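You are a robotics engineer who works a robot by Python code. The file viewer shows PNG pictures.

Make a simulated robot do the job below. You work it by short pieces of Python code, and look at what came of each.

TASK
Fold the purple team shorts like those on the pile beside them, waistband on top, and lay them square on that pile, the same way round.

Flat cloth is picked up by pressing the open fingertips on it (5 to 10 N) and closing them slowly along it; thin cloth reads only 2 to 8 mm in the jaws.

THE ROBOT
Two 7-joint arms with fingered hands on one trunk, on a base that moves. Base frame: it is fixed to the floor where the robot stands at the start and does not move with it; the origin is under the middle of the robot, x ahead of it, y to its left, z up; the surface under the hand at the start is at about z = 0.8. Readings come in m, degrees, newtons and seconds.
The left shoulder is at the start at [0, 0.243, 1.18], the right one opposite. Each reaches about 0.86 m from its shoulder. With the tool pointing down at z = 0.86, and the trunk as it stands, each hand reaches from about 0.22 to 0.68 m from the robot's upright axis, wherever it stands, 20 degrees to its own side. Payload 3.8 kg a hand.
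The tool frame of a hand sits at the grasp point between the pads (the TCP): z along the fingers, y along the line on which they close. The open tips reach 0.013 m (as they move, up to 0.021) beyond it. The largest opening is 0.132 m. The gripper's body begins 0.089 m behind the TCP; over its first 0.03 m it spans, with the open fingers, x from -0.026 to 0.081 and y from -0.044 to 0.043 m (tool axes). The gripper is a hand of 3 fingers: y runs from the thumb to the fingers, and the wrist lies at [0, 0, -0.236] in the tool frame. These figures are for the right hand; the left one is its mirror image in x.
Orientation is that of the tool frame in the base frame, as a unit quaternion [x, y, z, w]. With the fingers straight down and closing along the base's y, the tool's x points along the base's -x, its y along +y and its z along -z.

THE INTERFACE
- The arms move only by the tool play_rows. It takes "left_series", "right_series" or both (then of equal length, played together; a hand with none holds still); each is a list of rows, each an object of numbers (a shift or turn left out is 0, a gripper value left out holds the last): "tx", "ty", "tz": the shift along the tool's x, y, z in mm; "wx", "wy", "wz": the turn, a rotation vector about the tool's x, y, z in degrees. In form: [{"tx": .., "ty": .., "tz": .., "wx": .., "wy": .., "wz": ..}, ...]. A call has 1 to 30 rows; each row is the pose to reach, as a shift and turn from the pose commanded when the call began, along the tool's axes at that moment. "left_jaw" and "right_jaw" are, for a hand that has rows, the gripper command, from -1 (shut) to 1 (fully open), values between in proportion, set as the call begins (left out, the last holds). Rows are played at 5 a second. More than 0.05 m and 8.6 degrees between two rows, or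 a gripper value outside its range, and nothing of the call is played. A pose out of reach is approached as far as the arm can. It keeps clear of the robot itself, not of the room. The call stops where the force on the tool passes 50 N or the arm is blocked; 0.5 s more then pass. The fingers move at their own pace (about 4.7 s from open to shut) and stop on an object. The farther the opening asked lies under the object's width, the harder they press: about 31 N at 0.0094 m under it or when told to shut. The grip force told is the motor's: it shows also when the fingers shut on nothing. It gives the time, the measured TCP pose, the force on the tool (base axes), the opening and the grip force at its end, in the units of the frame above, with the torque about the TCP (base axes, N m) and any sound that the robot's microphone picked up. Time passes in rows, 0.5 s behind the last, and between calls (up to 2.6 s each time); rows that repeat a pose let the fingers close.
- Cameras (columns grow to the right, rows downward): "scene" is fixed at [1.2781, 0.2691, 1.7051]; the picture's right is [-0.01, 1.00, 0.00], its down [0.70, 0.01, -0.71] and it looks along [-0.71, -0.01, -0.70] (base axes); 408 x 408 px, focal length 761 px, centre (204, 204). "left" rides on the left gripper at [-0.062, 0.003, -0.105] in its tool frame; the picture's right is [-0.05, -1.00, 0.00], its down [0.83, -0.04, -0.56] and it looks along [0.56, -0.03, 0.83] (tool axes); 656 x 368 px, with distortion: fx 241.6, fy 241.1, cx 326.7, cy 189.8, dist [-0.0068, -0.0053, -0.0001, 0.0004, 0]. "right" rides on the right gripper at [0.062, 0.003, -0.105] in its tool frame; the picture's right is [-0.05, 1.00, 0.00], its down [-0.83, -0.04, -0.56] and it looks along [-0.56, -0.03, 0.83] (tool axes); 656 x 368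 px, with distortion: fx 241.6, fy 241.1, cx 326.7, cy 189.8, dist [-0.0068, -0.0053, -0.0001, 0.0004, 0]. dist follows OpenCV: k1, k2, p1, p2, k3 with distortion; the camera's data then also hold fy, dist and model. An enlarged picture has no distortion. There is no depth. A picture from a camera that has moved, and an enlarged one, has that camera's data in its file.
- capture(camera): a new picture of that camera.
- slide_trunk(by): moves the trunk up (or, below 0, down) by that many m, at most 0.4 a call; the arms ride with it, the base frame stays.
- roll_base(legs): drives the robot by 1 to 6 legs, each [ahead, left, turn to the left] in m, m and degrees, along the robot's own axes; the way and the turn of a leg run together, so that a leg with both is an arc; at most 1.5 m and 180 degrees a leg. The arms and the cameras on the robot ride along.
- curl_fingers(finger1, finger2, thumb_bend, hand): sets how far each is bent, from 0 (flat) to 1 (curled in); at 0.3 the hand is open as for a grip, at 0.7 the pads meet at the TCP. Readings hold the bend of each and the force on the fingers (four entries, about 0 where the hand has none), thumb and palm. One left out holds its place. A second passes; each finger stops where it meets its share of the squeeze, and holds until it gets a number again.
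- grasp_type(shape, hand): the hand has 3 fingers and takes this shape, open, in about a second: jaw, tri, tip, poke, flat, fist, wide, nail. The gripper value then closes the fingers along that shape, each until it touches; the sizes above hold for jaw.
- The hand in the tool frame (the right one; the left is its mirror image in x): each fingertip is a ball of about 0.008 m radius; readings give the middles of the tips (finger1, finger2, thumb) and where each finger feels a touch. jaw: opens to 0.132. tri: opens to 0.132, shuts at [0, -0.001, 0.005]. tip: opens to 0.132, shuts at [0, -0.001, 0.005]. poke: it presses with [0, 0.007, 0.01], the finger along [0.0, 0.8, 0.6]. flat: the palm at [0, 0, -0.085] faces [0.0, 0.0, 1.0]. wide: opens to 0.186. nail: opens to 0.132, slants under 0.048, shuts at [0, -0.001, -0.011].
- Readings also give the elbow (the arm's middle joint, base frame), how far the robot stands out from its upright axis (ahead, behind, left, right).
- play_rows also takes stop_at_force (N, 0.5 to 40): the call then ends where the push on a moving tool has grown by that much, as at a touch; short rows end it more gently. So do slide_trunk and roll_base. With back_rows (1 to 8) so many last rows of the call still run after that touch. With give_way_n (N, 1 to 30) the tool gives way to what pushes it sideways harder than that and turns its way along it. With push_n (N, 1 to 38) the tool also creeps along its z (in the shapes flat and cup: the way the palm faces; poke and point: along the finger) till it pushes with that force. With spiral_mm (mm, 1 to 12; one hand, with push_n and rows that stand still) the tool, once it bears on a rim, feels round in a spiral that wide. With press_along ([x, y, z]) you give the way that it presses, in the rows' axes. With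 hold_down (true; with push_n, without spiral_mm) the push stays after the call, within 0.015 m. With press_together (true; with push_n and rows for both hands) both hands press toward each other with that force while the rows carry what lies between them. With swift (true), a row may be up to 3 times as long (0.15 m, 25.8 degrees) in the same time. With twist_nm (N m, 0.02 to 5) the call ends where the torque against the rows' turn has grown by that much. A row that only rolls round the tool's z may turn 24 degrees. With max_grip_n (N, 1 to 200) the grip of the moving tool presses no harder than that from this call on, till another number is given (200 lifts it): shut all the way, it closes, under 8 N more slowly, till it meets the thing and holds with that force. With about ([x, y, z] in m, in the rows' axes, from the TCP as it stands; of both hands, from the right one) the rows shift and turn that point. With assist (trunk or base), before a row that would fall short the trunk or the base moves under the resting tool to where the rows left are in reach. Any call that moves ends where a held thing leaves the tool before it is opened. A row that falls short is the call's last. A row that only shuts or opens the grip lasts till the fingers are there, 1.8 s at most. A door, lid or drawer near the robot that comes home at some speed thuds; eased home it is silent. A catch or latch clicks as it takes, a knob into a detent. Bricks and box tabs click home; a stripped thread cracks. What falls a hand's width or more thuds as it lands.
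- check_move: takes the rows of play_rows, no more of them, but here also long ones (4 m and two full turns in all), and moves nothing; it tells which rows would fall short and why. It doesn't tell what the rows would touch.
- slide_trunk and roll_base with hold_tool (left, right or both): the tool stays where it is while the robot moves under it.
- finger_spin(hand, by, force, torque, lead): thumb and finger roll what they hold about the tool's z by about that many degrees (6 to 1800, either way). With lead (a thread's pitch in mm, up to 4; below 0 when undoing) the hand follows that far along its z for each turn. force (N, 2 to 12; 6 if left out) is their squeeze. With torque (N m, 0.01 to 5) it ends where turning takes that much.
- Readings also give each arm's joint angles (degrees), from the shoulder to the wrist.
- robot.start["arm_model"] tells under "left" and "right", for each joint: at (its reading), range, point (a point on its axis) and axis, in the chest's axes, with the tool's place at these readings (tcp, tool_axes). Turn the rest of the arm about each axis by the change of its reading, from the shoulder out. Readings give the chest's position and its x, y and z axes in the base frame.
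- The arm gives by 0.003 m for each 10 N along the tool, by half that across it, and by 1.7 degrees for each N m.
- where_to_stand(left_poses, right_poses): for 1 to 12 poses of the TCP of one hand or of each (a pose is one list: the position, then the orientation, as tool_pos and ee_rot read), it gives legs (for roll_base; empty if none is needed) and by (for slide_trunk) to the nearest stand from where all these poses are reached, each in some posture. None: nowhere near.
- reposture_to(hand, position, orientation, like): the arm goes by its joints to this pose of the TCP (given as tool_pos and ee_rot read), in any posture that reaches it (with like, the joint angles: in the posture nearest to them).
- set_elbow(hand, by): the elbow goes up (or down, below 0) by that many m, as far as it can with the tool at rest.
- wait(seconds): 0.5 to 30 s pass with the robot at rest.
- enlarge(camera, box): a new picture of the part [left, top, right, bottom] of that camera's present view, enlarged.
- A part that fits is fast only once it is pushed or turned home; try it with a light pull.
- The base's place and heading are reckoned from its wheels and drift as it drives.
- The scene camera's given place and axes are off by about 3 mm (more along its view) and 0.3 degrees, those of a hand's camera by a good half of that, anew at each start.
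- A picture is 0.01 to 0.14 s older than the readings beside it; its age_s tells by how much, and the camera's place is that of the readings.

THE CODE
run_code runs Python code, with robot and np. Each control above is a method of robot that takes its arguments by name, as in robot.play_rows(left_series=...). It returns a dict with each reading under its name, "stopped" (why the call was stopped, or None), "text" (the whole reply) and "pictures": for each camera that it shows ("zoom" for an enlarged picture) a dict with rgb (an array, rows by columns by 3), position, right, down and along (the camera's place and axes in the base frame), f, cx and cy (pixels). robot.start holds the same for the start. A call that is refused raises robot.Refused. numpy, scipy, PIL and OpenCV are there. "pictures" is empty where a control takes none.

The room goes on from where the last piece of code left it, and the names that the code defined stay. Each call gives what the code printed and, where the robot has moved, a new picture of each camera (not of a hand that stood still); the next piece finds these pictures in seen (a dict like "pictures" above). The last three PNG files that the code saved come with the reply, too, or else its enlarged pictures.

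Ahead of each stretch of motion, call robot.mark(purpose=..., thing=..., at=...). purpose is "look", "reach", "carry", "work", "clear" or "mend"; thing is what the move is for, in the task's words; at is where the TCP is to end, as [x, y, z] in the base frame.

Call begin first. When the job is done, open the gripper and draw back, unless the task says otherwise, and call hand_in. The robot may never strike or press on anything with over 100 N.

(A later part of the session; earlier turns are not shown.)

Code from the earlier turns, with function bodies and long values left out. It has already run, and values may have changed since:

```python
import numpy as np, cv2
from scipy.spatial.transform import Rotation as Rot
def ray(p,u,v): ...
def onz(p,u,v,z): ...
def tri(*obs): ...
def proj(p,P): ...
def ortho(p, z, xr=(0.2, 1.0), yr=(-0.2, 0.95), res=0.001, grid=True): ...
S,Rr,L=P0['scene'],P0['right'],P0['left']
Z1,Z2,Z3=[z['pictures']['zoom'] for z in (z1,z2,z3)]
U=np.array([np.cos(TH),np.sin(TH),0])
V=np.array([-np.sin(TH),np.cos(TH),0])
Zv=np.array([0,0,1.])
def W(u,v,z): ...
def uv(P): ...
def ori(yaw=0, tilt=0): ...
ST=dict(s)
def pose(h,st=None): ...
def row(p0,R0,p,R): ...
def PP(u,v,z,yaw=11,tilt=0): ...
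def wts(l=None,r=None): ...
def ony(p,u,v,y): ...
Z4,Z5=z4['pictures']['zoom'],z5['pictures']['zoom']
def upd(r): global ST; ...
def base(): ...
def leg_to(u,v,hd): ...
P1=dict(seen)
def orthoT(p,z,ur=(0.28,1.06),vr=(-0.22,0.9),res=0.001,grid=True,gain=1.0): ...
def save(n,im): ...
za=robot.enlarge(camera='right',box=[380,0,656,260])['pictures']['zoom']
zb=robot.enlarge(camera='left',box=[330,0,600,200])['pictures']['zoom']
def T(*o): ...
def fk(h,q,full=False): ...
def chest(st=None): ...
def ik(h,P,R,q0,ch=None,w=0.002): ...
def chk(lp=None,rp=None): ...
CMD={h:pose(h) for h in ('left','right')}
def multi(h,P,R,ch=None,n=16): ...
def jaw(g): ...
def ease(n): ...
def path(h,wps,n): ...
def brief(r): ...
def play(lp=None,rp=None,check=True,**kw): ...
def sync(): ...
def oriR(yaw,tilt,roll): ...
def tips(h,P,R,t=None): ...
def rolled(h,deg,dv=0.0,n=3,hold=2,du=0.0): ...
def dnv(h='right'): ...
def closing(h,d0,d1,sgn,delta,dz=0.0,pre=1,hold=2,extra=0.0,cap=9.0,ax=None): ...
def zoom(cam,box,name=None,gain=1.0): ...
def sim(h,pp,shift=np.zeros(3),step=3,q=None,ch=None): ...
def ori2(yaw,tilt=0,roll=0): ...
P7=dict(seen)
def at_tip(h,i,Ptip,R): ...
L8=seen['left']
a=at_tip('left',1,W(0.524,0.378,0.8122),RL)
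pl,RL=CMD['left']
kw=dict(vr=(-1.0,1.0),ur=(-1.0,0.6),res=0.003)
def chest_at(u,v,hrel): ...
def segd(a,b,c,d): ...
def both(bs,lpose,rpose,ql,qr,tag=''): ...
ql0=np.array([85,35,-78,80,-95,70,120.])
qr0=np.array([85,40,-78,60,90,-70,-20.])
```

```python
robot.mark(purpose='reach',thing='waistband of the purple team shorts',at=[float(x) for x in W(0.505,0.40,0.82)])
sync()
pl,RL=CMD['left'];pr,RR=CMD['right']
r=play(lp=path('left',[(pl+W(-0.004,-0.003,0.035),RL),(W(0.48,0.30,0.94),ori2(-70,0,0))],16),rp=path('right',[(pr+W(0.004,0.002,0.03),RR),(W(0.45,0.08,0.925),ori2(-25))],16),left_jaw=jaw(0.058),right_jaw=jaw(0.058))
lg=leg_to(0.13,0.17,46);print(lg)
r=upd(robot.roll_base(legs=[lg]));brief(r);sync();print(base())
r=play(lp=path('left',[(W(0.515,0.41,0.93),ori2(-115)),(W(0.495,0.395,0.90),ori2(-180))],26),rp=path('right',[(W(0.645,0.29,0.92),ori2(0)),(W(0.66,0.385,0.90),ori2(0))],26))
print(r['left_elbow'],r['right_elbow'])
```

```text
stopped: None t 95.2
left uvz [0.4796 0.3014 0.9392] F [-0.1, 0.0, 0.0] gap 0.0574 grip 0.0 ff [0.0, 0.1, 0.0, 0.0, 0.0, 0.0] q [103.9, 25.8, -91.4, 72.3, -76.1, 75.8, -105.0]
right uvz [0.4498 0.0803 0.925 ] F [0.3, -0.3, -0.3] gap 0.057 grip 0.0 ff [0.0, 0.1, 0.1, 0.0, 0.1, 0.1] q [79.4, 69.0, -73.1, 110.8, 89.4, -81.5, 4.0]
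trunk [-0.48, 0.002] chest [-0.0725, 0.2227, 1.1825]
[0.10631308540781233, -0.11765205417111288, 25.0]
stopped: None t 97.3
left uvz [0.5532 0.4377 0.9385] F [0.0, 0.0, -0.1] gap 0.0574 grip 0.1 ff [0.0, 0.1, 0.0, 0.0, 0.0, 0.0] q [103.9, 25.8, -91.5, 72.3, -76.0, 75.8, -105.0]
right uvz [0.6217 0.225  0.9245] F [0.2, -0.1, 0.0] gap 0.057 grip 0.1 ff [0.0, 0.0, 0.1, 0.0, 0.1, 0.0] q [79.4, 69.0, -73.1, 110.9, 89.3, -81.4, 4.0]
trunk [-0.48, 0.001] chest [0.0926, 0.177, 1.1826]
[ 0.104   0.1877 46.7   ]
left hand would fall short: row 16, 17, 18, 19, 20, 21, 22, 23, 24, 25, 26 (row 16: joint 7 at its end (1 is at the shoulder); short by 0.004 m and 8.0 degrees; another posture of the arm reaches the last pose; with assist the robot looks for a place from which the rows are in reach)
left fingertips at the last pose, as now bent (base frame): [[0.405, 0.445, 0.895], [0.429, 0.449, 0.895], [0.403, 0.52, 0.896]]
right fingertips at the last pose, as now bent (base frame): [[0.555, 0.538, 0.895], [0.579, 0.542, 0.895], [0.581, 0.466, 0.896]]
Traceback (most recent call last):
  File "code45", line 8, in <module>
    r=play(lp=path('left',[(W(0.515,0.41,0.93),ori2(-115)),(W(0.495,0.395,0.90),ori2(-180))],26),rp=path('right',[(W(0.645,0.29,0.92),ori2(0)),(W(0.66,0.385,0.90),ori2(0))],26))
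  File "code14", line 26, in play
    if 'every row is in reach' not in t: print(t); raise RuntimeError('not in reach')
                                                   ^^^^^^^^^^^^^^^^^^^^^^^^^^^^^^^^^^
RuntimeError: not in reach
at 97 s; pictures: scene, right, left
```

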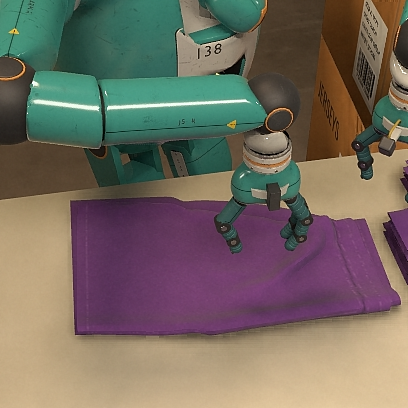

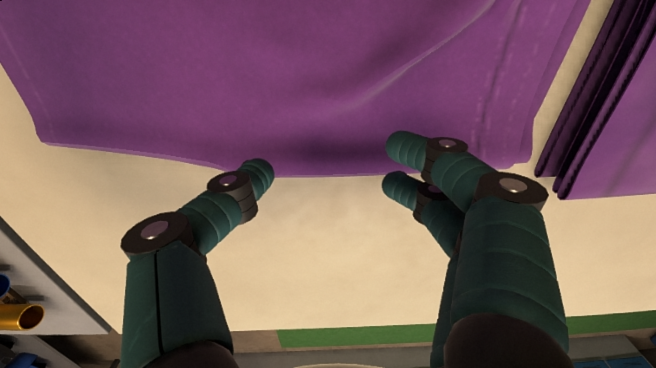

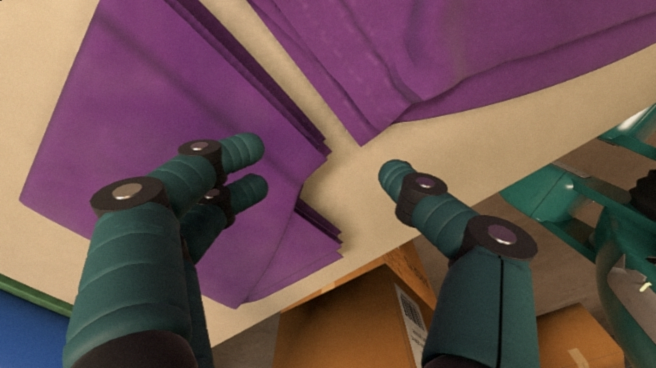

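```python
PA=dict(seen)
kw=dict(vr=(-0.1,0.8),ur=(0.32,0.78),res=0.0007,gain=1.3)
save('a',orthoT(PA['right'],0.81,**kw));save('b',orthoT(PA['left'],0.808,**kw));save('c',orthoT(PA['scene'],0.812,**kw))
for z in (0.835,0.845): print([uv(onz(PA['left'],*q,z)).round(3) for q in ((20,199),(239,308),(328,158),(341,256))],uv(onz(PA['right'],559,198,z)).round(3))
print('pile fold far',T((PA['left'],20,199),(za,543,326)),'pile fold near',T((PA['left'],239,308),(Z1,253,295),(zb,117,262)))
print('pile waist far',T((PA['right'],559,198),(za,298,309)))
```

```text
[array([0.707, 0.747, 0.835]), array([0.421, 0.733, 0.835]), array([0.522, 0.463, 0.835]), array([0.408, 0.541, 0.835])] [0.712 0.46  0.835]
[array([0.702, 0.73 , 0.845]), array([0.429, 0.717, 0.845]), array([0.526, 0.46 , 0.845]), array([0.417, 0.534, 0.845])] [0.704 0.448 0.845]
pile fold far (array([0.7067, 0.7463, 0.8337]), [0.0017, 0.0017]) pile fold near (array([0.4222, 0.7337, 0.8355]), [0.0017, 0.002, 0.0027])
pile waist far (array([0.7236, 0.4766, 0.8213]), [0.0008, 0.0008])
at 97 s; pictures: a.png, b.png, c.png
```

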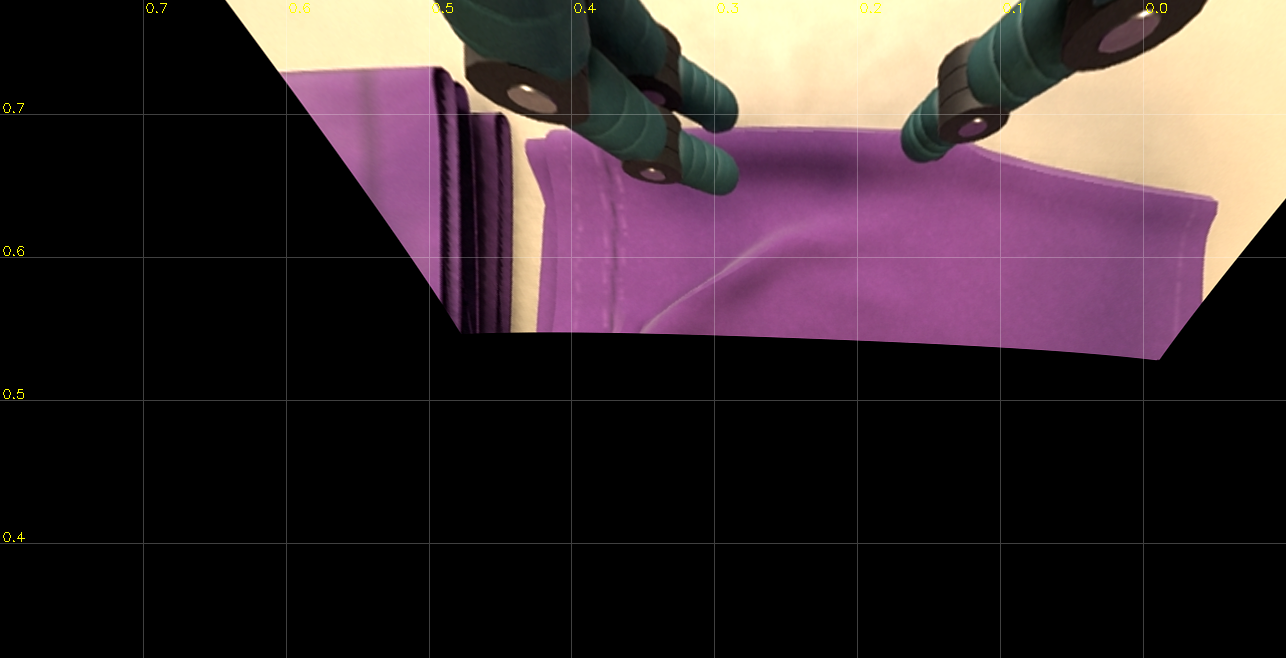

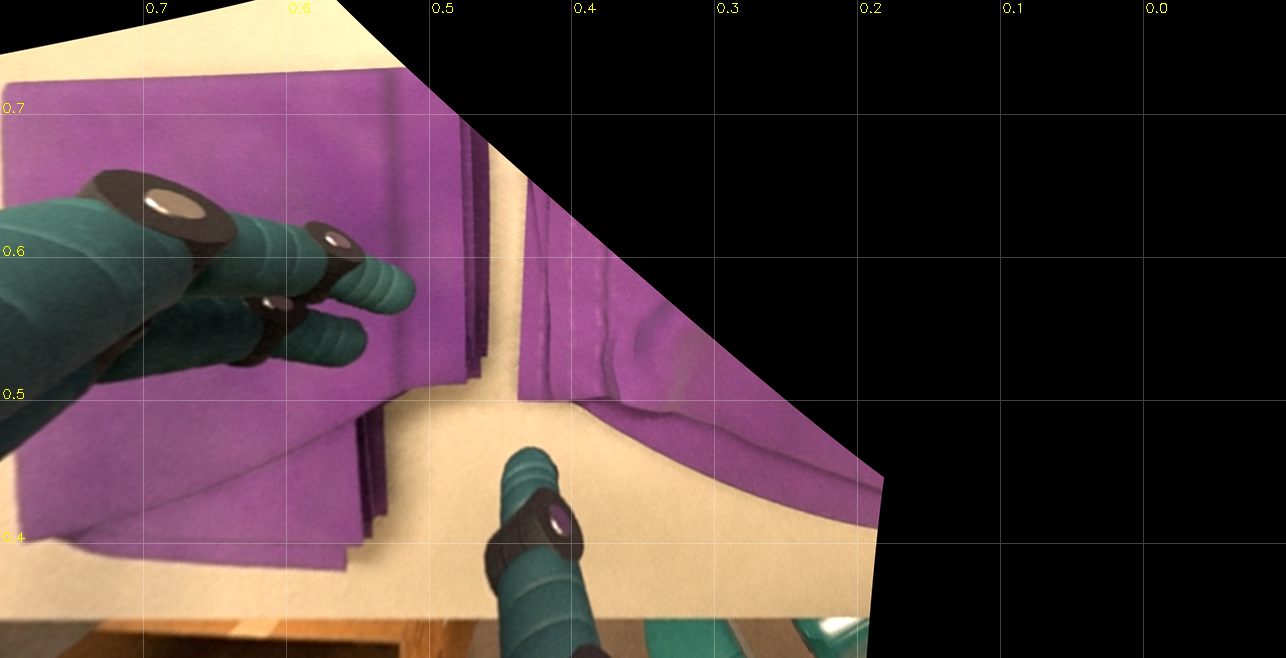

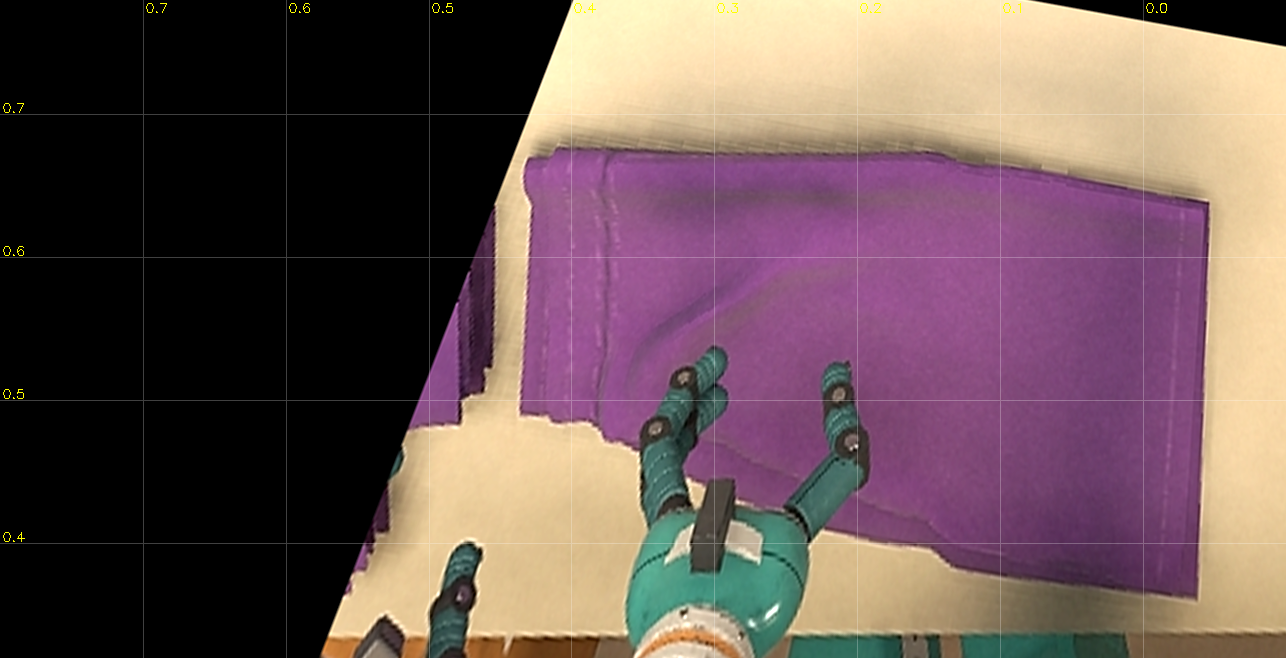

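```python
n=29
pl,RL=CMD['left'];y0=-44.3
tt=np.arange(1,n+1)/n
pp=path('left',[(W(0.50,0.405,0.925),RL),(W(0.512,0.393,0.885),RL)],n)
e=np.cumsum(np.minimum(1,np.minimum(np.arange(1,n+1)/2.0,np.arange(n,0,-1)/2.5)));e/=e[-1]
lp=[(pp[i][0],ori2(y0+(180-y0)*e[i],-6*e[i]**3)) for i in range(n)]
rp=path('right',[(W(0.66,0.28,0.915),ori2(3)),(W(0.66,0.385,0.885),ori2(0))],n)
r=play(lp=lp,rp=rp)
print(r['left_elbow'],r['right_elbow'])
```

```text
left hand would fall short: row 23, 24, 25, 26, 27, 28, 29 (row 23: joint 7 at its end (1 is at the shoulder); short by 0.001 m and 94.0 degrees; another posture of the arm reaches the last pose; with assist the robot looks for a place from which the rows are in reach)
left fingertips at the last pose, as now bent (base frame): [[0.423, 0.446, 0.879], [0.446, 0.451, 0.881], [0.421, 0.521, 0.881]]
right fingertips at the last pose, as now bent (base frame): [[0.555, 0.538, 0.88], [0.579, 0.542, 0.88], [0.581, 0.466, 0.881]]
Traceback (most recent call last):
  File "code47", line 9, in <module>
    r=play(lp=lp,rp=rp)
  File "code14", line 26, in play
    if 'every row is in reach' not in t: print(t); raise RuntimeError('not in reach')
                                                   ^^^^^^^^^^^^^^^^^^^^^^^^^^^^^^^^^^
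RuntimeError: not in reach
at 97 s; pictures: scene
```

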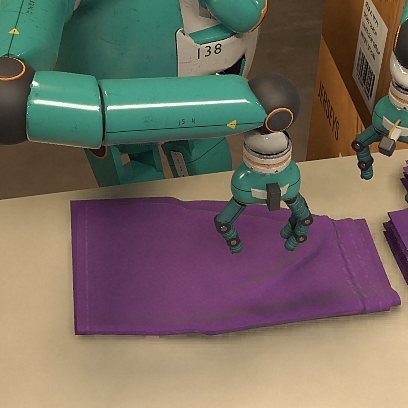

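```python
def rows(h,pp):
    p0,R0=CMD[h];out=[];prev=np.zeros(3)
    for p,R in pp:
        d=row(p0,R0,p,R);w=np.array([d['wx'],d['wy'],d['wz']]);a=np.linalg.norm(w)
        if a>90:
            w2=w*(a-360)/a
            if np.linalg.norm(w2-prev)<np.linalg.norm(w-prev): w=w2
        d['wx'],d['wy'],d['wz']=map(float,w);prev=w;out.append(d)
    return out
def play(lp=None,rp=None,check=True,**kw):
    a={h+'_series':rows(h,pp) for h,pp in (('left',lp),('right',rp)) if pp}
    if check:
        t=robot.check_move(**a)['text']
        if 'every row is in reach' not in t: print(t); raise RuntimeError('not in reach')
    r=upd(robot.play_rows(**a,**kw))
    for h,pp in (('left',lp),('right',rp)):
        if pp: CMD[h]=pose(h) if (r['stopped'] or 'push_n' in kw) else pp[-1]
    brief(r); return r
r=play(lp=lp,rp=rp)
print(r['left_elbow'],r['right_elbow'])
```

```text
stopped: None t 103.4
left uvz [0.5123 0.3939 0.8854] F [-0.3, -0.3, -0.1] gap 0.0574 grip 0.0 ff [0.0, 0.0, 0.0, 0.0, 0.0, 0.0] q [119.1, 22.7, -118.9, 91.6, -66.8, 43.7, 132.4]
right uvz [0.6605 0.3849 0.8854] F [0.1, 0.1, 0.0] gap 0.057 grip 0.0 ff [0.1, 0.0, 0.1, 0.0, 0.1, 0.0] q [84.4, 38.1, -74.8, 69.8, 86.3, -83.1, -5.4]
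trunk [-0.48, 0.001] chest [0.0922, 0.1766, 1.1826]
[0.1861, 0.5629, 1.308] [0.572, 0.208, 1.1599]
at 103 s; pictures: scene, right, left
```

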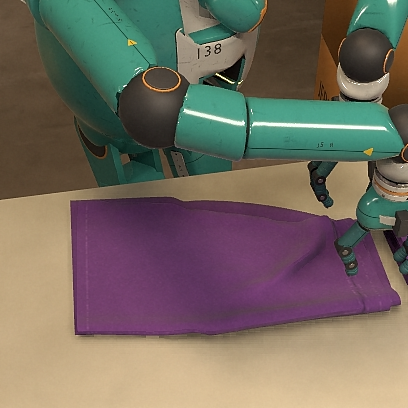

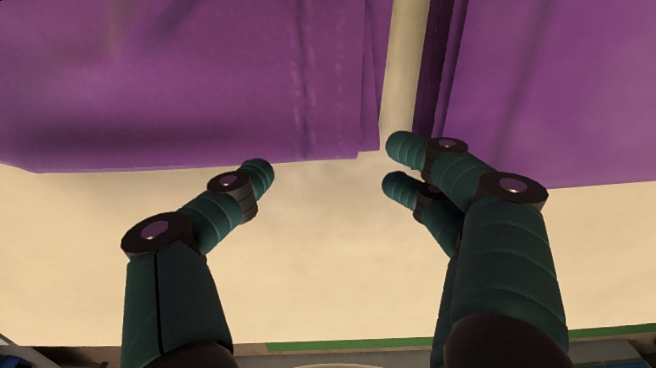

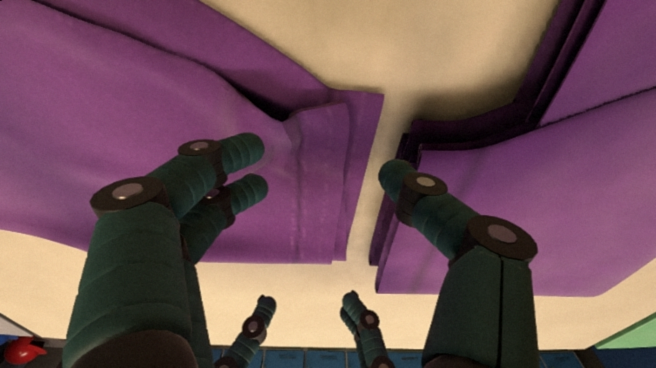

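```python
PB=dict(seen)
kw=dict(vr=(0.28,0.56),ur=(0.44,0.74),res=0.0005,gain=1.6)
save('a',np.hstack([orthoT(PB['right'],0.808,**kw),orthoT(PB['left'],0.808,**kw)]))
zl=zoom('left',[240,60,440,290],'b',1.6)
for n_,q in (('low corner',(383,94)),('top corner',(347,102)),('far inner',(346,260)),('far outer',(332,263)),('pile low',(404,133)),('pile low far',(369,264))):
    print(n_,[uv(onz(PB['left'],*q,z)).round(3) for z in (0.80,0.81)])
print('far outer',T((PB['left'],332,263),(PB['right'],357,159)),'far inner',T((PB['left'],346,260),(PB['right'],379,150)))
print('low corner',T((PB['left'],383,94),(PA['left'],362,146)))
```

```text
low corner [array([0.497, 0.435, 0.8  ]), array([0.494, 0.432, 0.81 ])]
top corner [array([0.505, 0.409, 0.8  ]), array([0.501, 0.408, 0.81 ])]
far inner [array([0.709, 0.429, 0.8  ]), array([0.695, 0.427, 0.81 ])]
far outer [array([0.717, 0.411, 0.8  ]), array([0.702, 0.41 , 0.81 ])]
pile low [array([0.528, 0.458, 0.8  ]), array([0.523, 0.455, 0.81 ])]
pile low far [array([0.717, 0.46 , 0.8  ]), array([0.702, 0.457, 0.81 ])]
far outer (array([0.6856, 0.4088, 0.8208]), [0.0001, 0.0001]) far inner (array([0.6788, 0.425 , 0.8208]), [0.0003, 0.0003])
low corner (array([0.4968, 0.4358, 0.8016]), [0.0014, 0.0014])
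at 103 s; pictures: a.png, b.png
```

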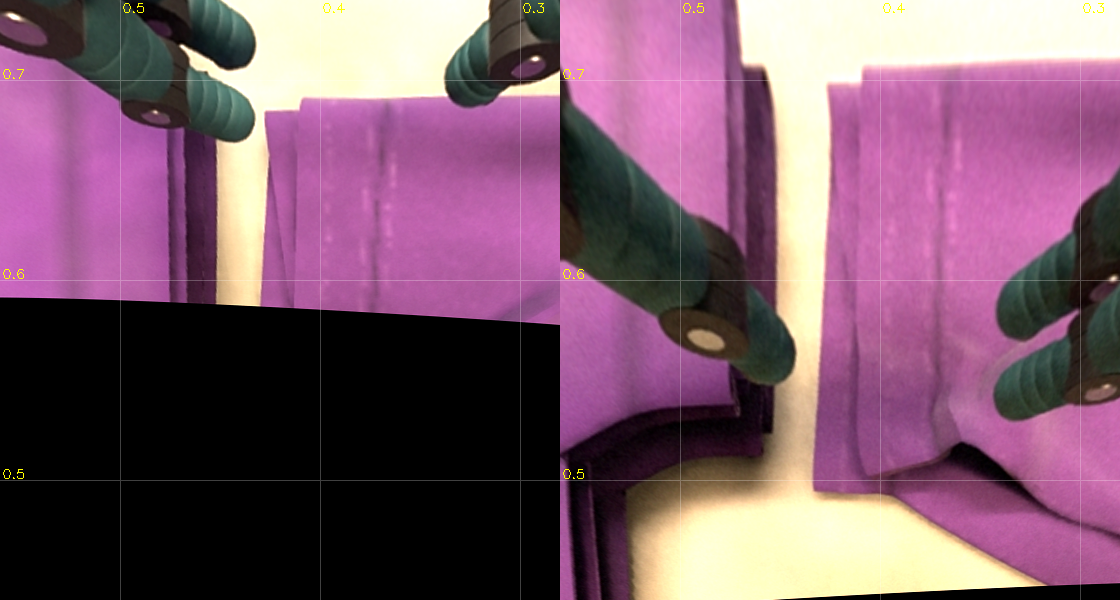

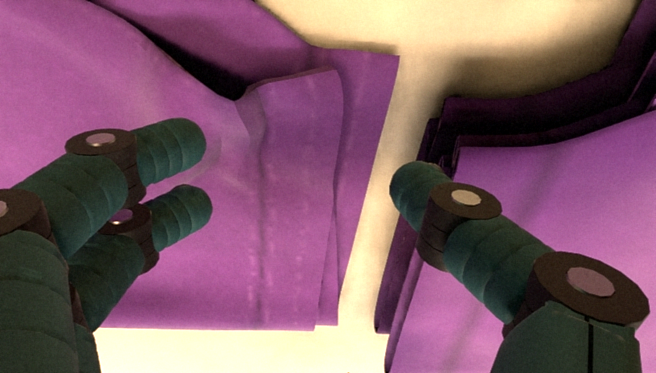

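```python
RL=ori2(180,-6,4.0);RR=ori2(0,0,0.0)
a=at_tip('left',2,W(0.514,0.4265,0.815),RL);b=at_tip('right',0,W(0.643,0.418,0.818),RR)
print(tips('left',*a).round(4),tips('right',*b).round(4),uv(a[0]),uv(b[0]))
r=play(lp=path('left',[(a[0]+Zv*0.025,RL),a],10),rp=path('right',[(b[0]+Zv*0.025,RR),b],10))
F0={h:np.array(r[h+'_contact_force']) for h in ('left','right')};M0={h:np.array(r[h+'_moment']) for h in ('left','right')}
r=play(lp=[CMD['left']]*8,rp=[CMD['right']]*8,push_n=7,check=False)
def bal():
    for h in ('left','right'):
        F=np.array(ST[h+'_contact_force'])-F0[h];M=np.array(ST[h+'_moment'])-M0[h]
        print(h,'F uvz',uv(F).round(1),'M_U',round(M@U,3),'centre of push along V',round((M@U-0.012*(F@V))/max(F[2],0.5),4),tips(h,*pose(h)).round(4).tolist())
bal()
```

```text
[[0.5027 0.3516 0.8178]
 [0.5258 0.3524 0.8212]
 [0.514  0.4265 0.815 ]] [[0.643  0.418  0.818 ]
 [0.6665 0.4171 0.818 ]
 [0.6548 0.3431 0.8184]] [0.51356098 0.38848491 0.82184547] [0.6547 0.3806 0.8225]
stopped: None t 105.7
left uvz [0.5134 0.389  0.822 ] F [-0.3, -0.2, 0.0] gap 0.0574 grip 0.2 ff [0.0, 0.0, 0.0, 0.1, 0.0, 0.0] q [110.8, 19.8, -120.4, 86.8, -68.9, 38.4, 130.6]
right uvz [0.6545 0.3804 0.8231] F [0.3, 0.0, 0.0] gap 0.057 grip 0.1 ff [0.0, 0.1, 0.0, 0.0, 0.0, 0.0] q [79.9, 35.7, -77.8, 67.9, 83.5, -77.1, -5.6]
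trunk [-0.48, 0.001] chest [0.0922, 0.1766, 1.1827]
stopped: None t 107.8
left uvz [0.5142 0.3877 0.8165] F [-1.2, -0.1, 6.9] gap 0.0577 grip 0.1 ff [0.0, 0.0, 0.0, 0.1, 0.0, 0.1] q [110.4, 18.8, -120.9, 86.0, -69.4, 38.1, 131.1]
right uvz [0.6546 0.3808 0.8153] F [-0.4, -0.9, 6.8] gap 0.0574 grip 0.1 ff [0.0, 0.0, 0.1, 0.0, 0.0, 0.0] q [79.2, 34.9, -77.8, 66.6, 83.1, -76.5, -6.2]
trunk [-0.48, 0.001] chest [0.0914, 0.1759, 1.1826]
left F uvz [-0.9  0.3  6.9] M_U 0.288 centre of push along V 0.0413 [[0.5034, 0.3509, 0.8121], [0.5271, 0.3509, 0.8144], [0.5147, 0.4258, 0.8101]]
right F uvz [-0.9 -0.7  6.8] M_U -0.016 centre of push along V -0.001 [[0.6429, 0.4182, 0.8107], [0.6664, 0.4173, 0.8108], [0.6547, 0.3433, 0.8113]]
at 108 s; pictures: scene, right, left
```

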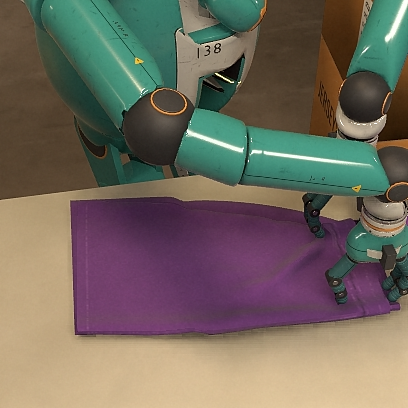

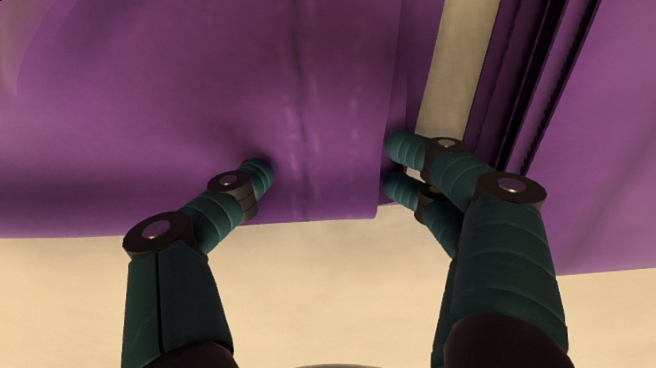

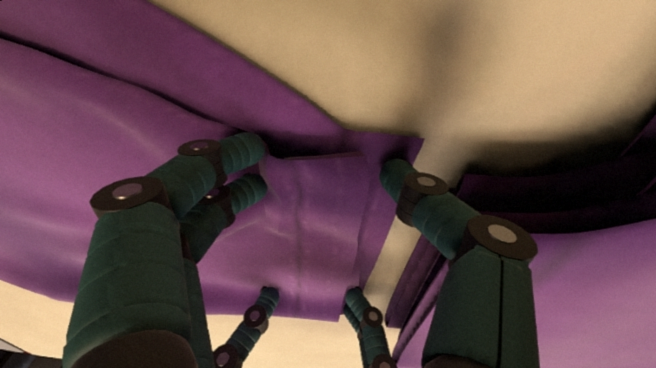

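```python
robot.mark(purpose='work',thing='pinch up the waistband',at=[float(x) for x in W(0.514,0.366,0.816)])
r=play(lp=rolled('left',1.3,n=2,hold=3),rp=[CMD['right']]*5,push_n=7,check=False);bal()
def pinch(h,d0,dend,dirv,roll=0.0,n=13,f=1.0):
    p,R=CMD[h];out=[]
    for k in range(n):
        d=max(dend,d0-0.0056*(k+1.3));t=(d0-d)/(d0-dend)
        out.append((p+dirv*(d0-d)/2*f,Rot.from_rotvec(U*np.radians(roll*t))*R))
    return out
r=play(lp=pinch('left',0.075,0.03,-V,-2.0),rp=pinch('right',0.075,0.03,-V),left_jaw=-1,right_jaw=-1,push_n=7,check=False);bal()
zoom('left',[200,80,460,330],'a',1.6);zoom('right',[200,60,460,260],'b',1.6);zoom('scene',[270,190,408,328],'c',1.5)
```

```text
stopped: None t 109.1
left uvz [0.5142 0.3878 0.8161] F [-1.3, -0.5, 6.3] gap 0.0574 grip 0.1 ff [0.1, 0.0, 0.0, 0.0, 0.1, 0.0] q [111.2, 18.1, -121.7, 86.4, -70.3, 37.6, 132.8]
right uvz [0.6545 0.3809 0.815 ] F [0.3, -0.6, 7.6] gap 0.0581 grip 0.1 ff [0.1, 0.0, 0.0, 0.0, 0.0, 0.1] q [79.2, 34.9, -77.8, 66.7, 82.9, -76.4, -6.1]
trunk [-0.48, 0.001] chest [0.0914, 0.1759, 1.1827]
left F uvz [-1.  -0.1  6.3] M_U 0.141 centre of push along V 0.0226 [[0.5034, 0.3503, 0.8111], [0.5271, 0.351, 0.8134], [0.5148, 0.426, 0.8104]]
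right F uvz [-0.1 -0.6  7.6] M_U 0.012 centre of push along V 0.0025 [[0.6429, 0.4183, 0.8103], [0.6664, 0.4174, 0.8105], [0.6546, 0.3434, 0.811]]
stopped: None t 112.2
left uvz [0.5159 0.3638 0.8162] F [2.1, -1.9, 5.6] gap 0.0095 grip 30.8 ff [0.1, 0.1, 0.0, 0.0, 0.0, 0.0] q [110.9, 16.8, -120.3, 86.3, -69.7, 36.9, 133.4]
right uvz [0.6539 0.3591 0.8155] F [-1.7, 0.5, 5.7] gap 0.0088 grip 30.6 ff [0.0, 0.0, 0.1, 0.0, 0.1, 0.0] q [77.8, 39.2, -77.6, 72.8, 82.4, -76.2, -4.4]
trunk [-0.48, 0.001] chest [0.0917, 0.176, 1.1826]
left F uvz [ 2.  -2.1  5.6] M_U 0.012 centre of push along V 0.0067 [[0.5038, 0.3579, 0.8116], [0.5279, 0.3564, 0.8131], [0.5164, 0.3773, 0.8132]]
right F uvz [-1.9  0.9  5.7] M_U -0.004 centre of push along V -0.0026 [[0.642, 0.3694, 0.8112], [0.666, 0.3649, 0.8107], [0.6533, 0.3423, 0.8113]]
at 113 s; pictures: scene, right, left, a.png, b.png, c.png
```

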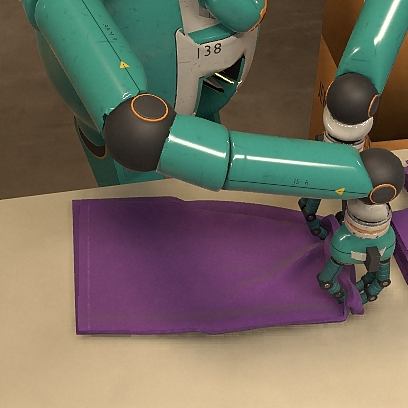

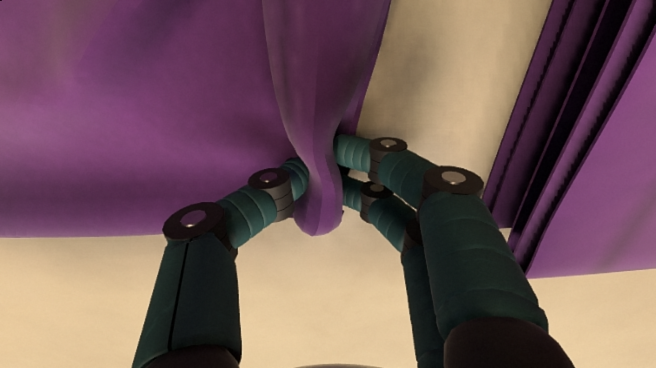

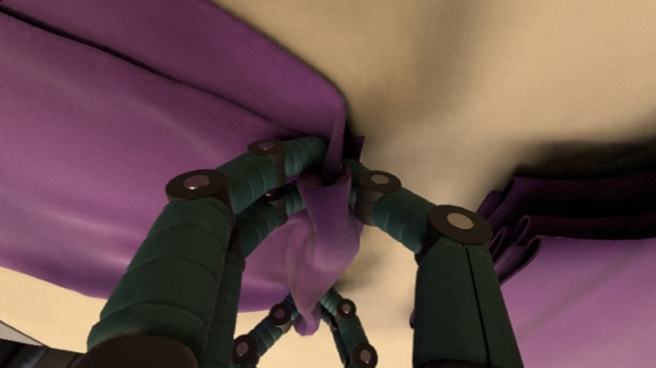

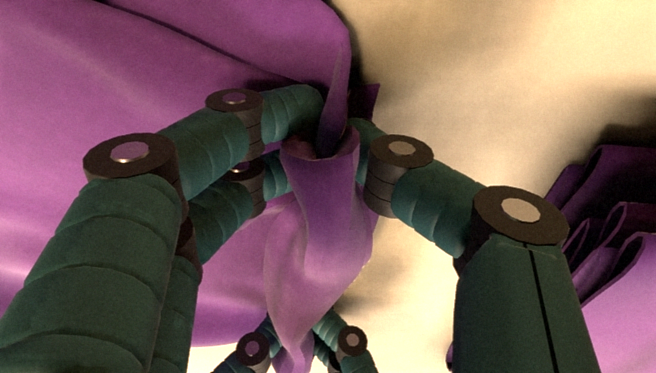

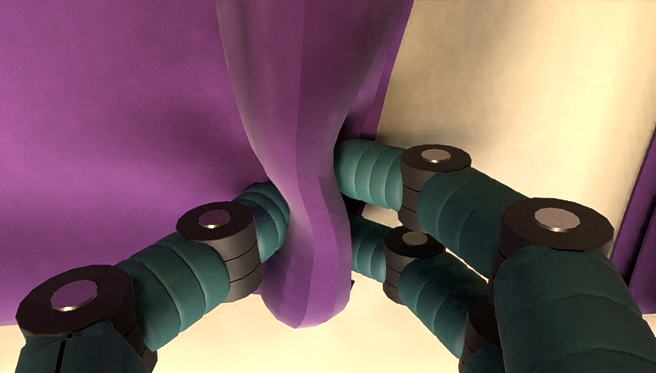

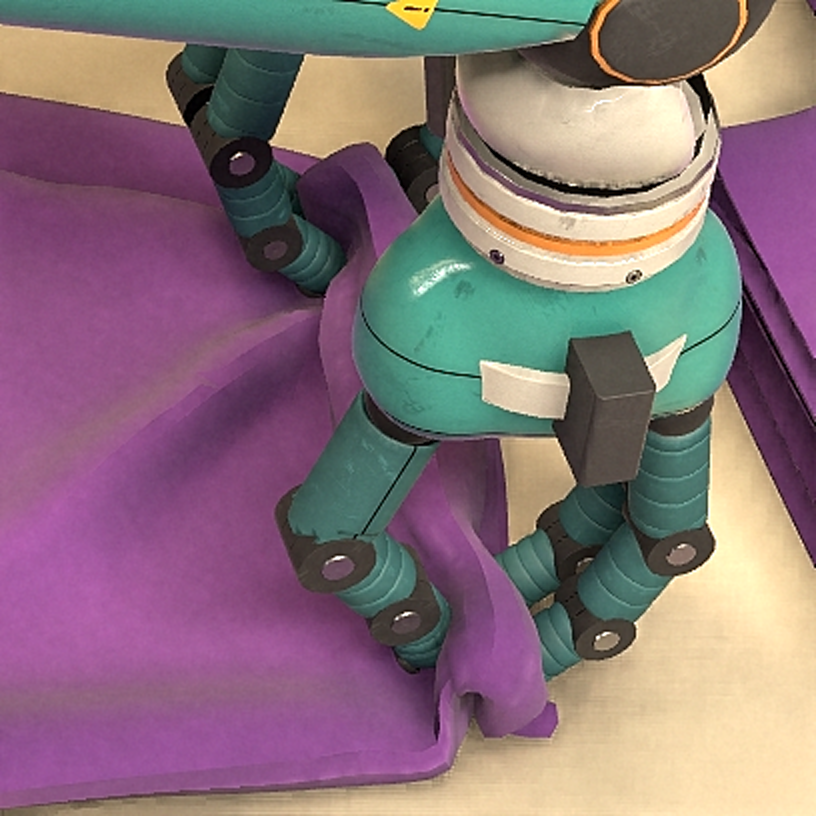

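```python
robot.mark(purpose='work',thing='fold the waistband over onto the legs',at=[float(x) for x in W(0.515,0.01,0.836)])
sync()
RL=ori2(180,-6,0);RR=ori2(0,0,0)
lp=path('left',[(W(0.517,0.352,0.838),CMD['left'][1]),(W(0.517,0.27,0.905),RL),(W(0.517,0.195,0.968),RL)],16)
rp=path('right',[(W(0.652,0.347,0.838),RR),(W(0.652,0.266,0.905),RR),(W(0.652,0.191,0.968),RR)],16)
r=play(lp=lp,rp=rp)
for bs in ((0.138,-0.10,35.7),):
    both(bs,lp[-1],rp[-1],np.array(ST['left_joint angles']),np.array(ST['right_joint angles']),'apex')
    both(bs,(W(0.517,-0.11,0.82),RL),(W(0.652,-0.11,0.82),RR),np.array(ST['left_joint angles']),np.array(ST['right_joint angles']),'end')
```

```text
stopped: None t 116.1
left uvz [0.5177 0.1967 0.9657] F [1.1, 0.0, -0.7] gap 0.0091 grip 30.8 ff [0.1, 0.1, 0.0, 0.0, 0.0, 0.1] q [131.8, 4.5, -104.2, 82.8, -56.9, 55.0, 145.4]
right uvz [0.6527 0.1896 0.9644] F [-1.4, 0.1, -0.6] gap 0.0091 grip 30.7 ff [0.0, 0.1, 0.0, 0.0, 0.1, 0.1] q [79.5, 75.6, -68.8, 108.7, 94.6, -85.4, -3.4]
trunk [-0.48, 0.001] chest [0.0925, 0.1767, 1.1825]
apex (0.138, -0.1, 35.7) L [ 121.   35. -114.   90.  -62.   55.  120.] 0.0 R [ 96.  26. -74.  50.  91. -90. -11.] 0.0 armdist 0.154
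end (0.138, -0.1, 35.7) L [ 121.  -13. -114.   71.  -63.   45.  151.] 0.0 R [ 65.  73. -76. 107.  81. -70.  -4.] 0.0 armdist 0.158
at 116 s; pictures: scene, right, left
```

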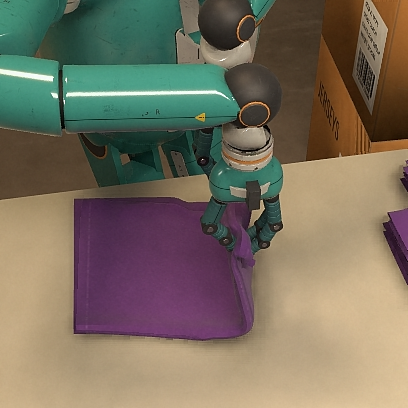

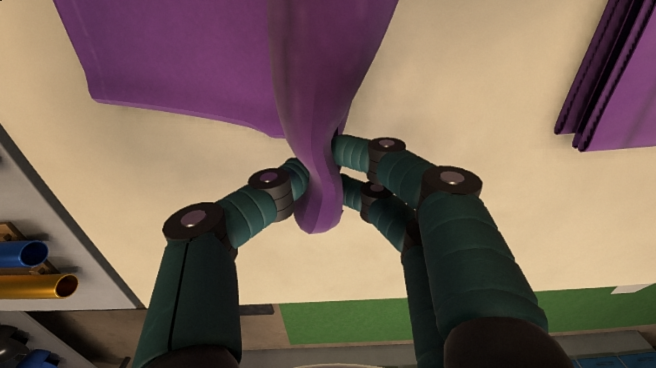

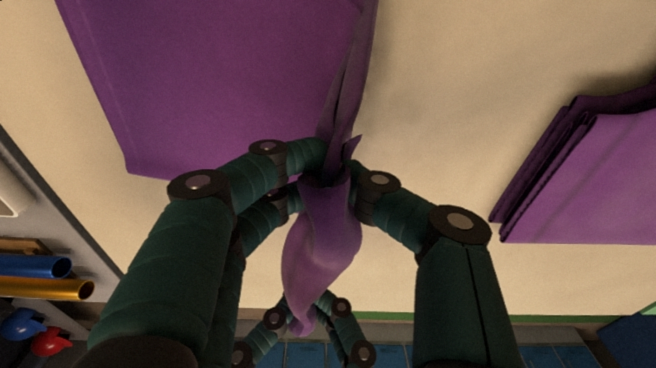

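```python
b=base();bu=uv(np.array([b[0],b[1],0]))
r=upd(robot.roll_base(legs=[leg_to(0.135,-0.105,b[2])],hold_tool='both'));brief(r);sync();print(base())
lp=path('left',[(W(0.518,0.165,0.962),RL),(W(0.518,0.085,0.893),RL)],11)
rp=path('right',[(W(0.651,0.16,0.962),RR),(W(0.651,0.08,0.893),RR)],11)
r=play(lp=lp,rp=rp)
s1=zoom('scene',[50,170,270,390],'a',1.4)
```

```text
stopped: stopped in leg 1: the robot was blocked (the scanner: something stands in the base's way); the commanded pose is now the measured one t 122.4
left uvz [0.5217 0.1922 0.9649] F [0.9, -0.5, -0.3] gap 0.0091 grip 30.4 ff [0.1, 0.0, 0.0, 0.0, 0.0, 0.0] q [127.1, 18.8, -109.5, 90.4, -60.1, 52.9, 136.8]
right uvz [0.6561 0.1859 0.9637] F [-0.8, 0.5, -0.7] gap 0.0091 grip 30.8 ff [0.0, 0.1, 0.1, 0.1, 0.0, 0.0] q [86.3, 55.5, -71.2, 90.6, 92.4, -88.5, -0.8]
trunk [-0.481, 0.001] chest [0.1177, 0.0589, 1.1826]
[ 0.1321  0.0698 46.7   ]
stopped: None t 125.1
left uvz [0.5183 0.085  0.8929] F [0.7, -0.3, -0.7] gap 0.0091 grip 31.2 ff [0.0, 0.0, 0.0, 0.0, 0.0, 0.1] q [126.5, -0.1, -110.5, 82.8, -62.4, 47.4, 148.8]
right uvz [0.6508 0.0798 0.893 ] F [-0.5, 0.3, -0.6] gap 0.0091 grip 30.6 ff [0.1, 0.1, 0.1, 0.0, 0.1, 0.0] q [73.3, 70.5, -71.9, 107.3, 86.6, -79.3, -1.2]
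trunk [-0.481, 0.001] chest [0.1176, 0.0589, 1.1827]
at 125 s; pictures: scene, right, left, a.png
```

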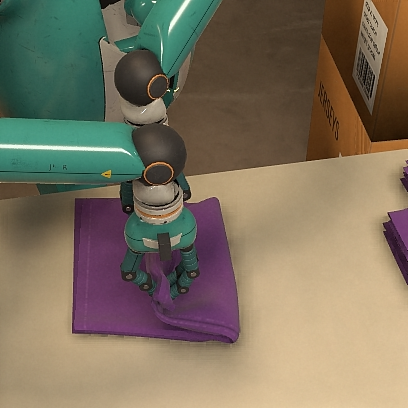

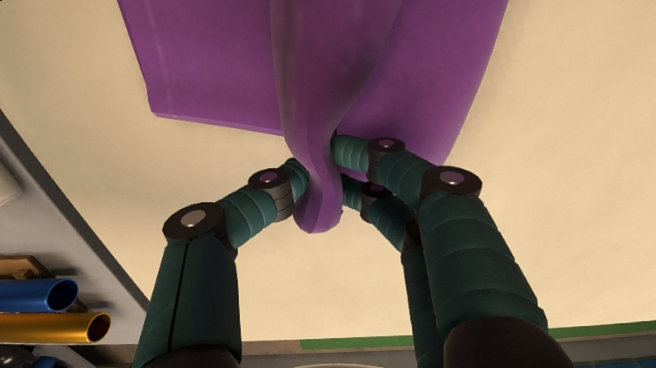

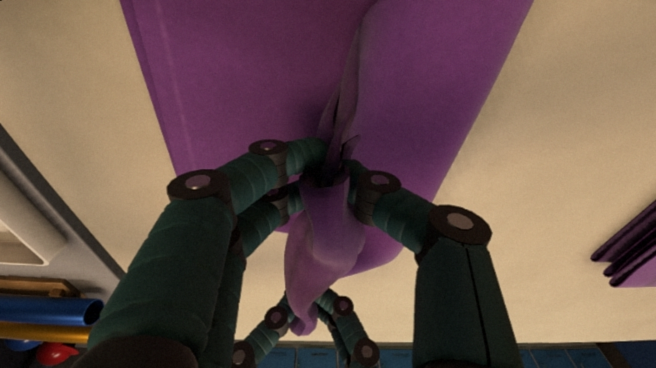

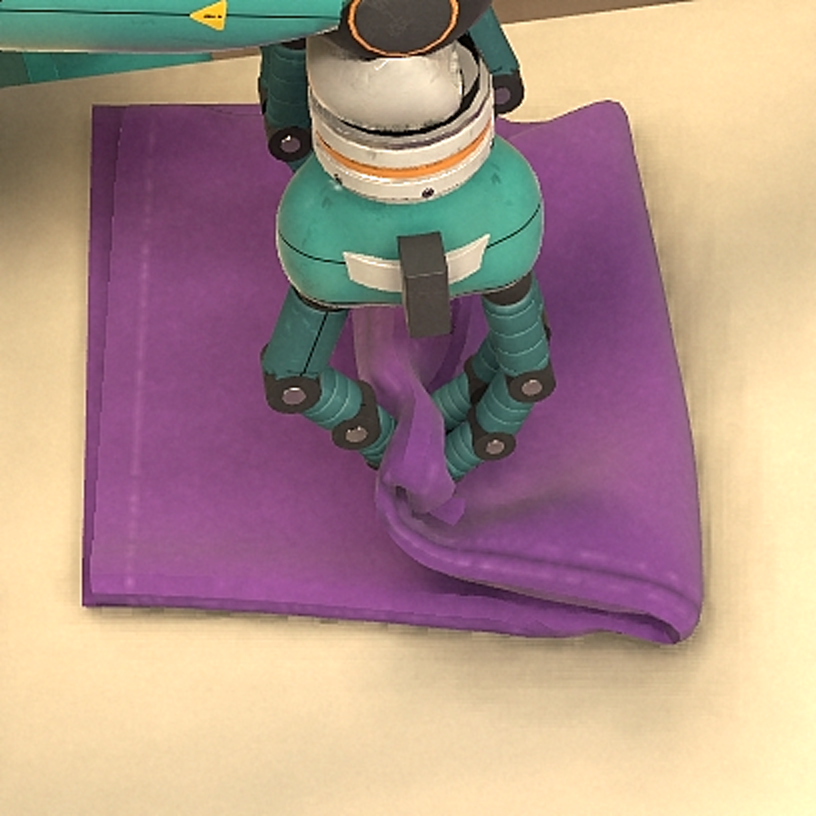

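```python
PC=dict(seen)
kw=dict(vr=(-0.2,0.3),ur=(0.32,0.74),res=0.001,gain=1.3)
save('a',np.hstack([orthoT(PC['scene'],0.812,**kw),orthoT(PC['left'],0.812,**kw),orthoT(PC['right'],0.812,**kw)]))
for n_,q,z in (('fold near',(313,60),0.815),('fold mid',(343,200),0.815),('fold far',(351,300),0.815),('hem near',(46,53),0.803),('hem far',(42,302),0.805)): print(n_,uv(onz(s1,*q,z)).round(3))
for v in (0.0,-0.04,-0.08,-0.11):
    print(v,chk(lp=[(W(0.518,0.01,0.836),RL),(W(0.518,v,0.825),RL)],rp=[(W(0.651,0.005,0.836),RR),(W(0.651,v,0.825),RR)]).split('\nleft fingertips')[0])
ql,qr=np.array(ST['left_joint angles']),np.array(ST['right_joint angles'])
for bs in ((0.143,0.043,20),(0.10,0.0,20),(0.05,-0.1,25),(0.05,-0.1,15)):
    both(bs,(W(0.517,-0.11,0.82),RL),(W(0.652,-0.11,0.82),RR),ql,qr,'end')
    both(bs,(W(0.44,0.15,0.83),RL),(W(0.63,0.15,0.83),RR),ql,qr,'pick')
```

```text
fold near [0.414 0.207 0.815]
fold mid [0.579 0.2   0.815]
fold far [0.678 0.185 0.815]
hem near [ 0.349 -0.03   0.803]
hem far [ 0.63  -0.049  0.805]
0.0 every row is in reach
-0.04 every row is in reach
-0.08 left hand would fall short: row 2 (row 2: joint 2 at its end (1 is at the shoulder); short by 0.028 m and 0.0 degrees; the last pose is in reach with the trunk moved by -0.05 m; with assist the robot looks for a place from which the rows are in reach)
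-0.11 left hand would fall short: row 2 (row 2: joint 2 at its end (1 is at the shoulder); short by 0.057 m and 0.0 degrees; no clear posture reaches the last pose from here; it does with the base -0.071 m ahead and -0.071 to the left; it does with the tool turned by [-8.0, -12.0, -1.0] degrees about the base axes; with assist the robot looks for a place from which the rows are in reach)
end (0.143, 0.043, 20) L [ 113.  -20. -106.   55.  -71.   58.  163.] 0.0 R [ 66.  72. -76. 103.  82. -70. -23.] 0.0 armdist 0.142
pick (0.143, 0.043, 20) L [ 142.   -3. -144.  115.  -60.    2.  169.] 0.0 R [ 81.  33. -78.  79.  81. -79.  -7.] 0.0 armdist 0.209
end (0.1, 0.0, 20) L [ 115.  -17. -114.   53.  -60.   54.  153.] 0.0 R [ 70.  63. -75.  90.  84. -73. -27.] 0.0 armdist 0.137
pick (0.1, 0.0, 20) L [ 128.   15. -139.  109.  -77.   19.  169.] 0.0 R [ 84.  23. -77.  57.  83. -79. -19.] 0.0 armdist 0.196
end (0.05, -0.1, 25) L [ 110.  -10. -115.   50.  -61.   55.  139.] 0.0 R [ 74.  52. -75.  73.  85. -75. -28.] 0.0 armdist 0.134
pick (0.05, -0.1, 25) L [ 115.   29. -129.   95.  -72.   35.  139.] 0.0 R [ 90.   2. -74.  11.  86. -74. -39.] 0.015 armdist 0.154
end (0.05, -0.1, 15) L [ 112.    1. -119.   64.  -62.   49.  149.] 0.0 R [ 80.  35. -76.  56.  85. -77. -37.] 0.0 armdist 0.12
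pick (0.05, -0.1, 15) L [ 118.   37. -139.  105.  -77.   27.  149.] 0.0 R [ 92.  -6. -79.  11.  90. -68. -40.] 0.032 armdist 0.15
at 125 s; pictures: scene, a.png
```

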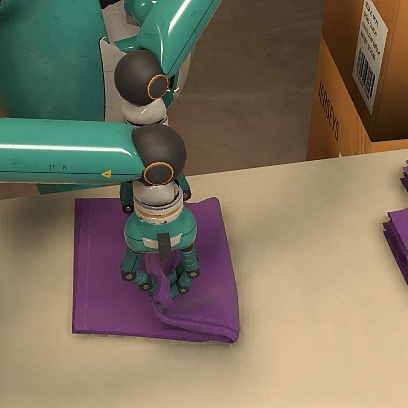

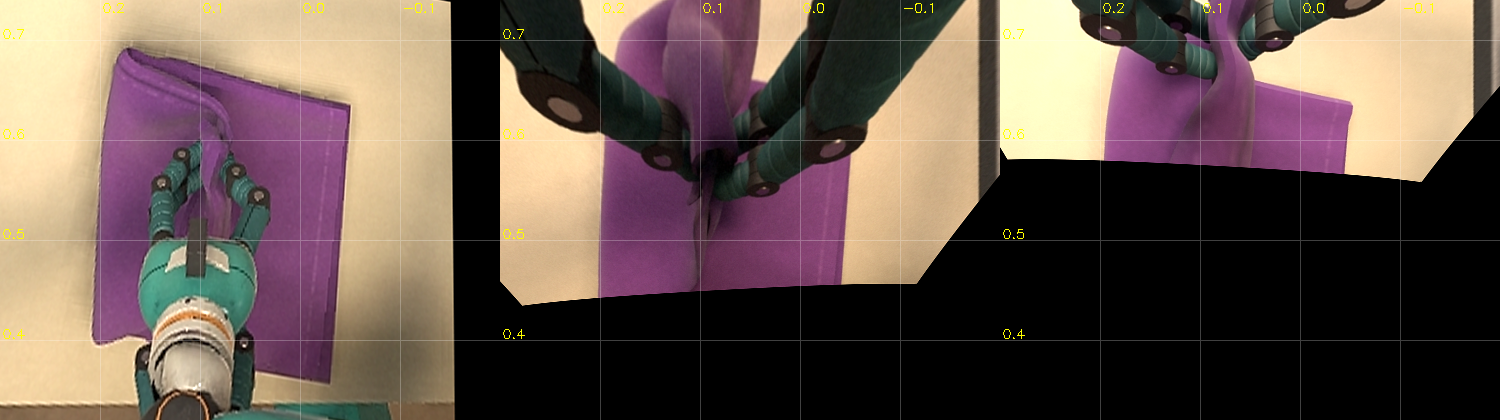

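```python
lp=path('left',[(W(0.514,0.045,0.888),RL),(W(0.509,-0.018,0.842),RL)],12)
rp=path('right',[(W(0.647,0.038,0.888),RR),(W(0.641,-0.026,0.842),RR)],12)
r=play(lp=lp,rp=rp)
s1=zoom('scene',[20,170,240,390],'b',1.4)
PC=dict(seen);PC['scene']=robot.capture(camera='scene')['pictures']['scene']
save('a',orthoT(PC['scene'],0.812,vr=(-0.2,0.3),ur=(0.32,0.74),res=0.0005,gain=1.3))
```

```text
stopped: None t 128.0
left uvz [ 0.5093 -0.0181  0.8418] F [0.0, -0.3, 0.1] gap 0.0091 grip 30.8 ff [0.0, 0.1, 0.0, 0.0, 0.0, 0.0] q [125.0, -18.4, -109.2, 67.4, -61.2, 49.0, 153.5]
right uvz [ 0.6409 -0.0267  0.8426] F [-0.6, 0.7, -0.1] gap 0.0091 grip 31.4 ff [0.0, 0.0, 0.0, 0.1, 0.1, 0.0] q [62.4, 85.2, -75.4, 116.9, 82.3, -67.2, -6.3]
trunk [-0.481, 0.001] chest [0.1177, 0.0589, 1.1826]
at 128 s; pictures: scene, right, left, b.png, a.png
```

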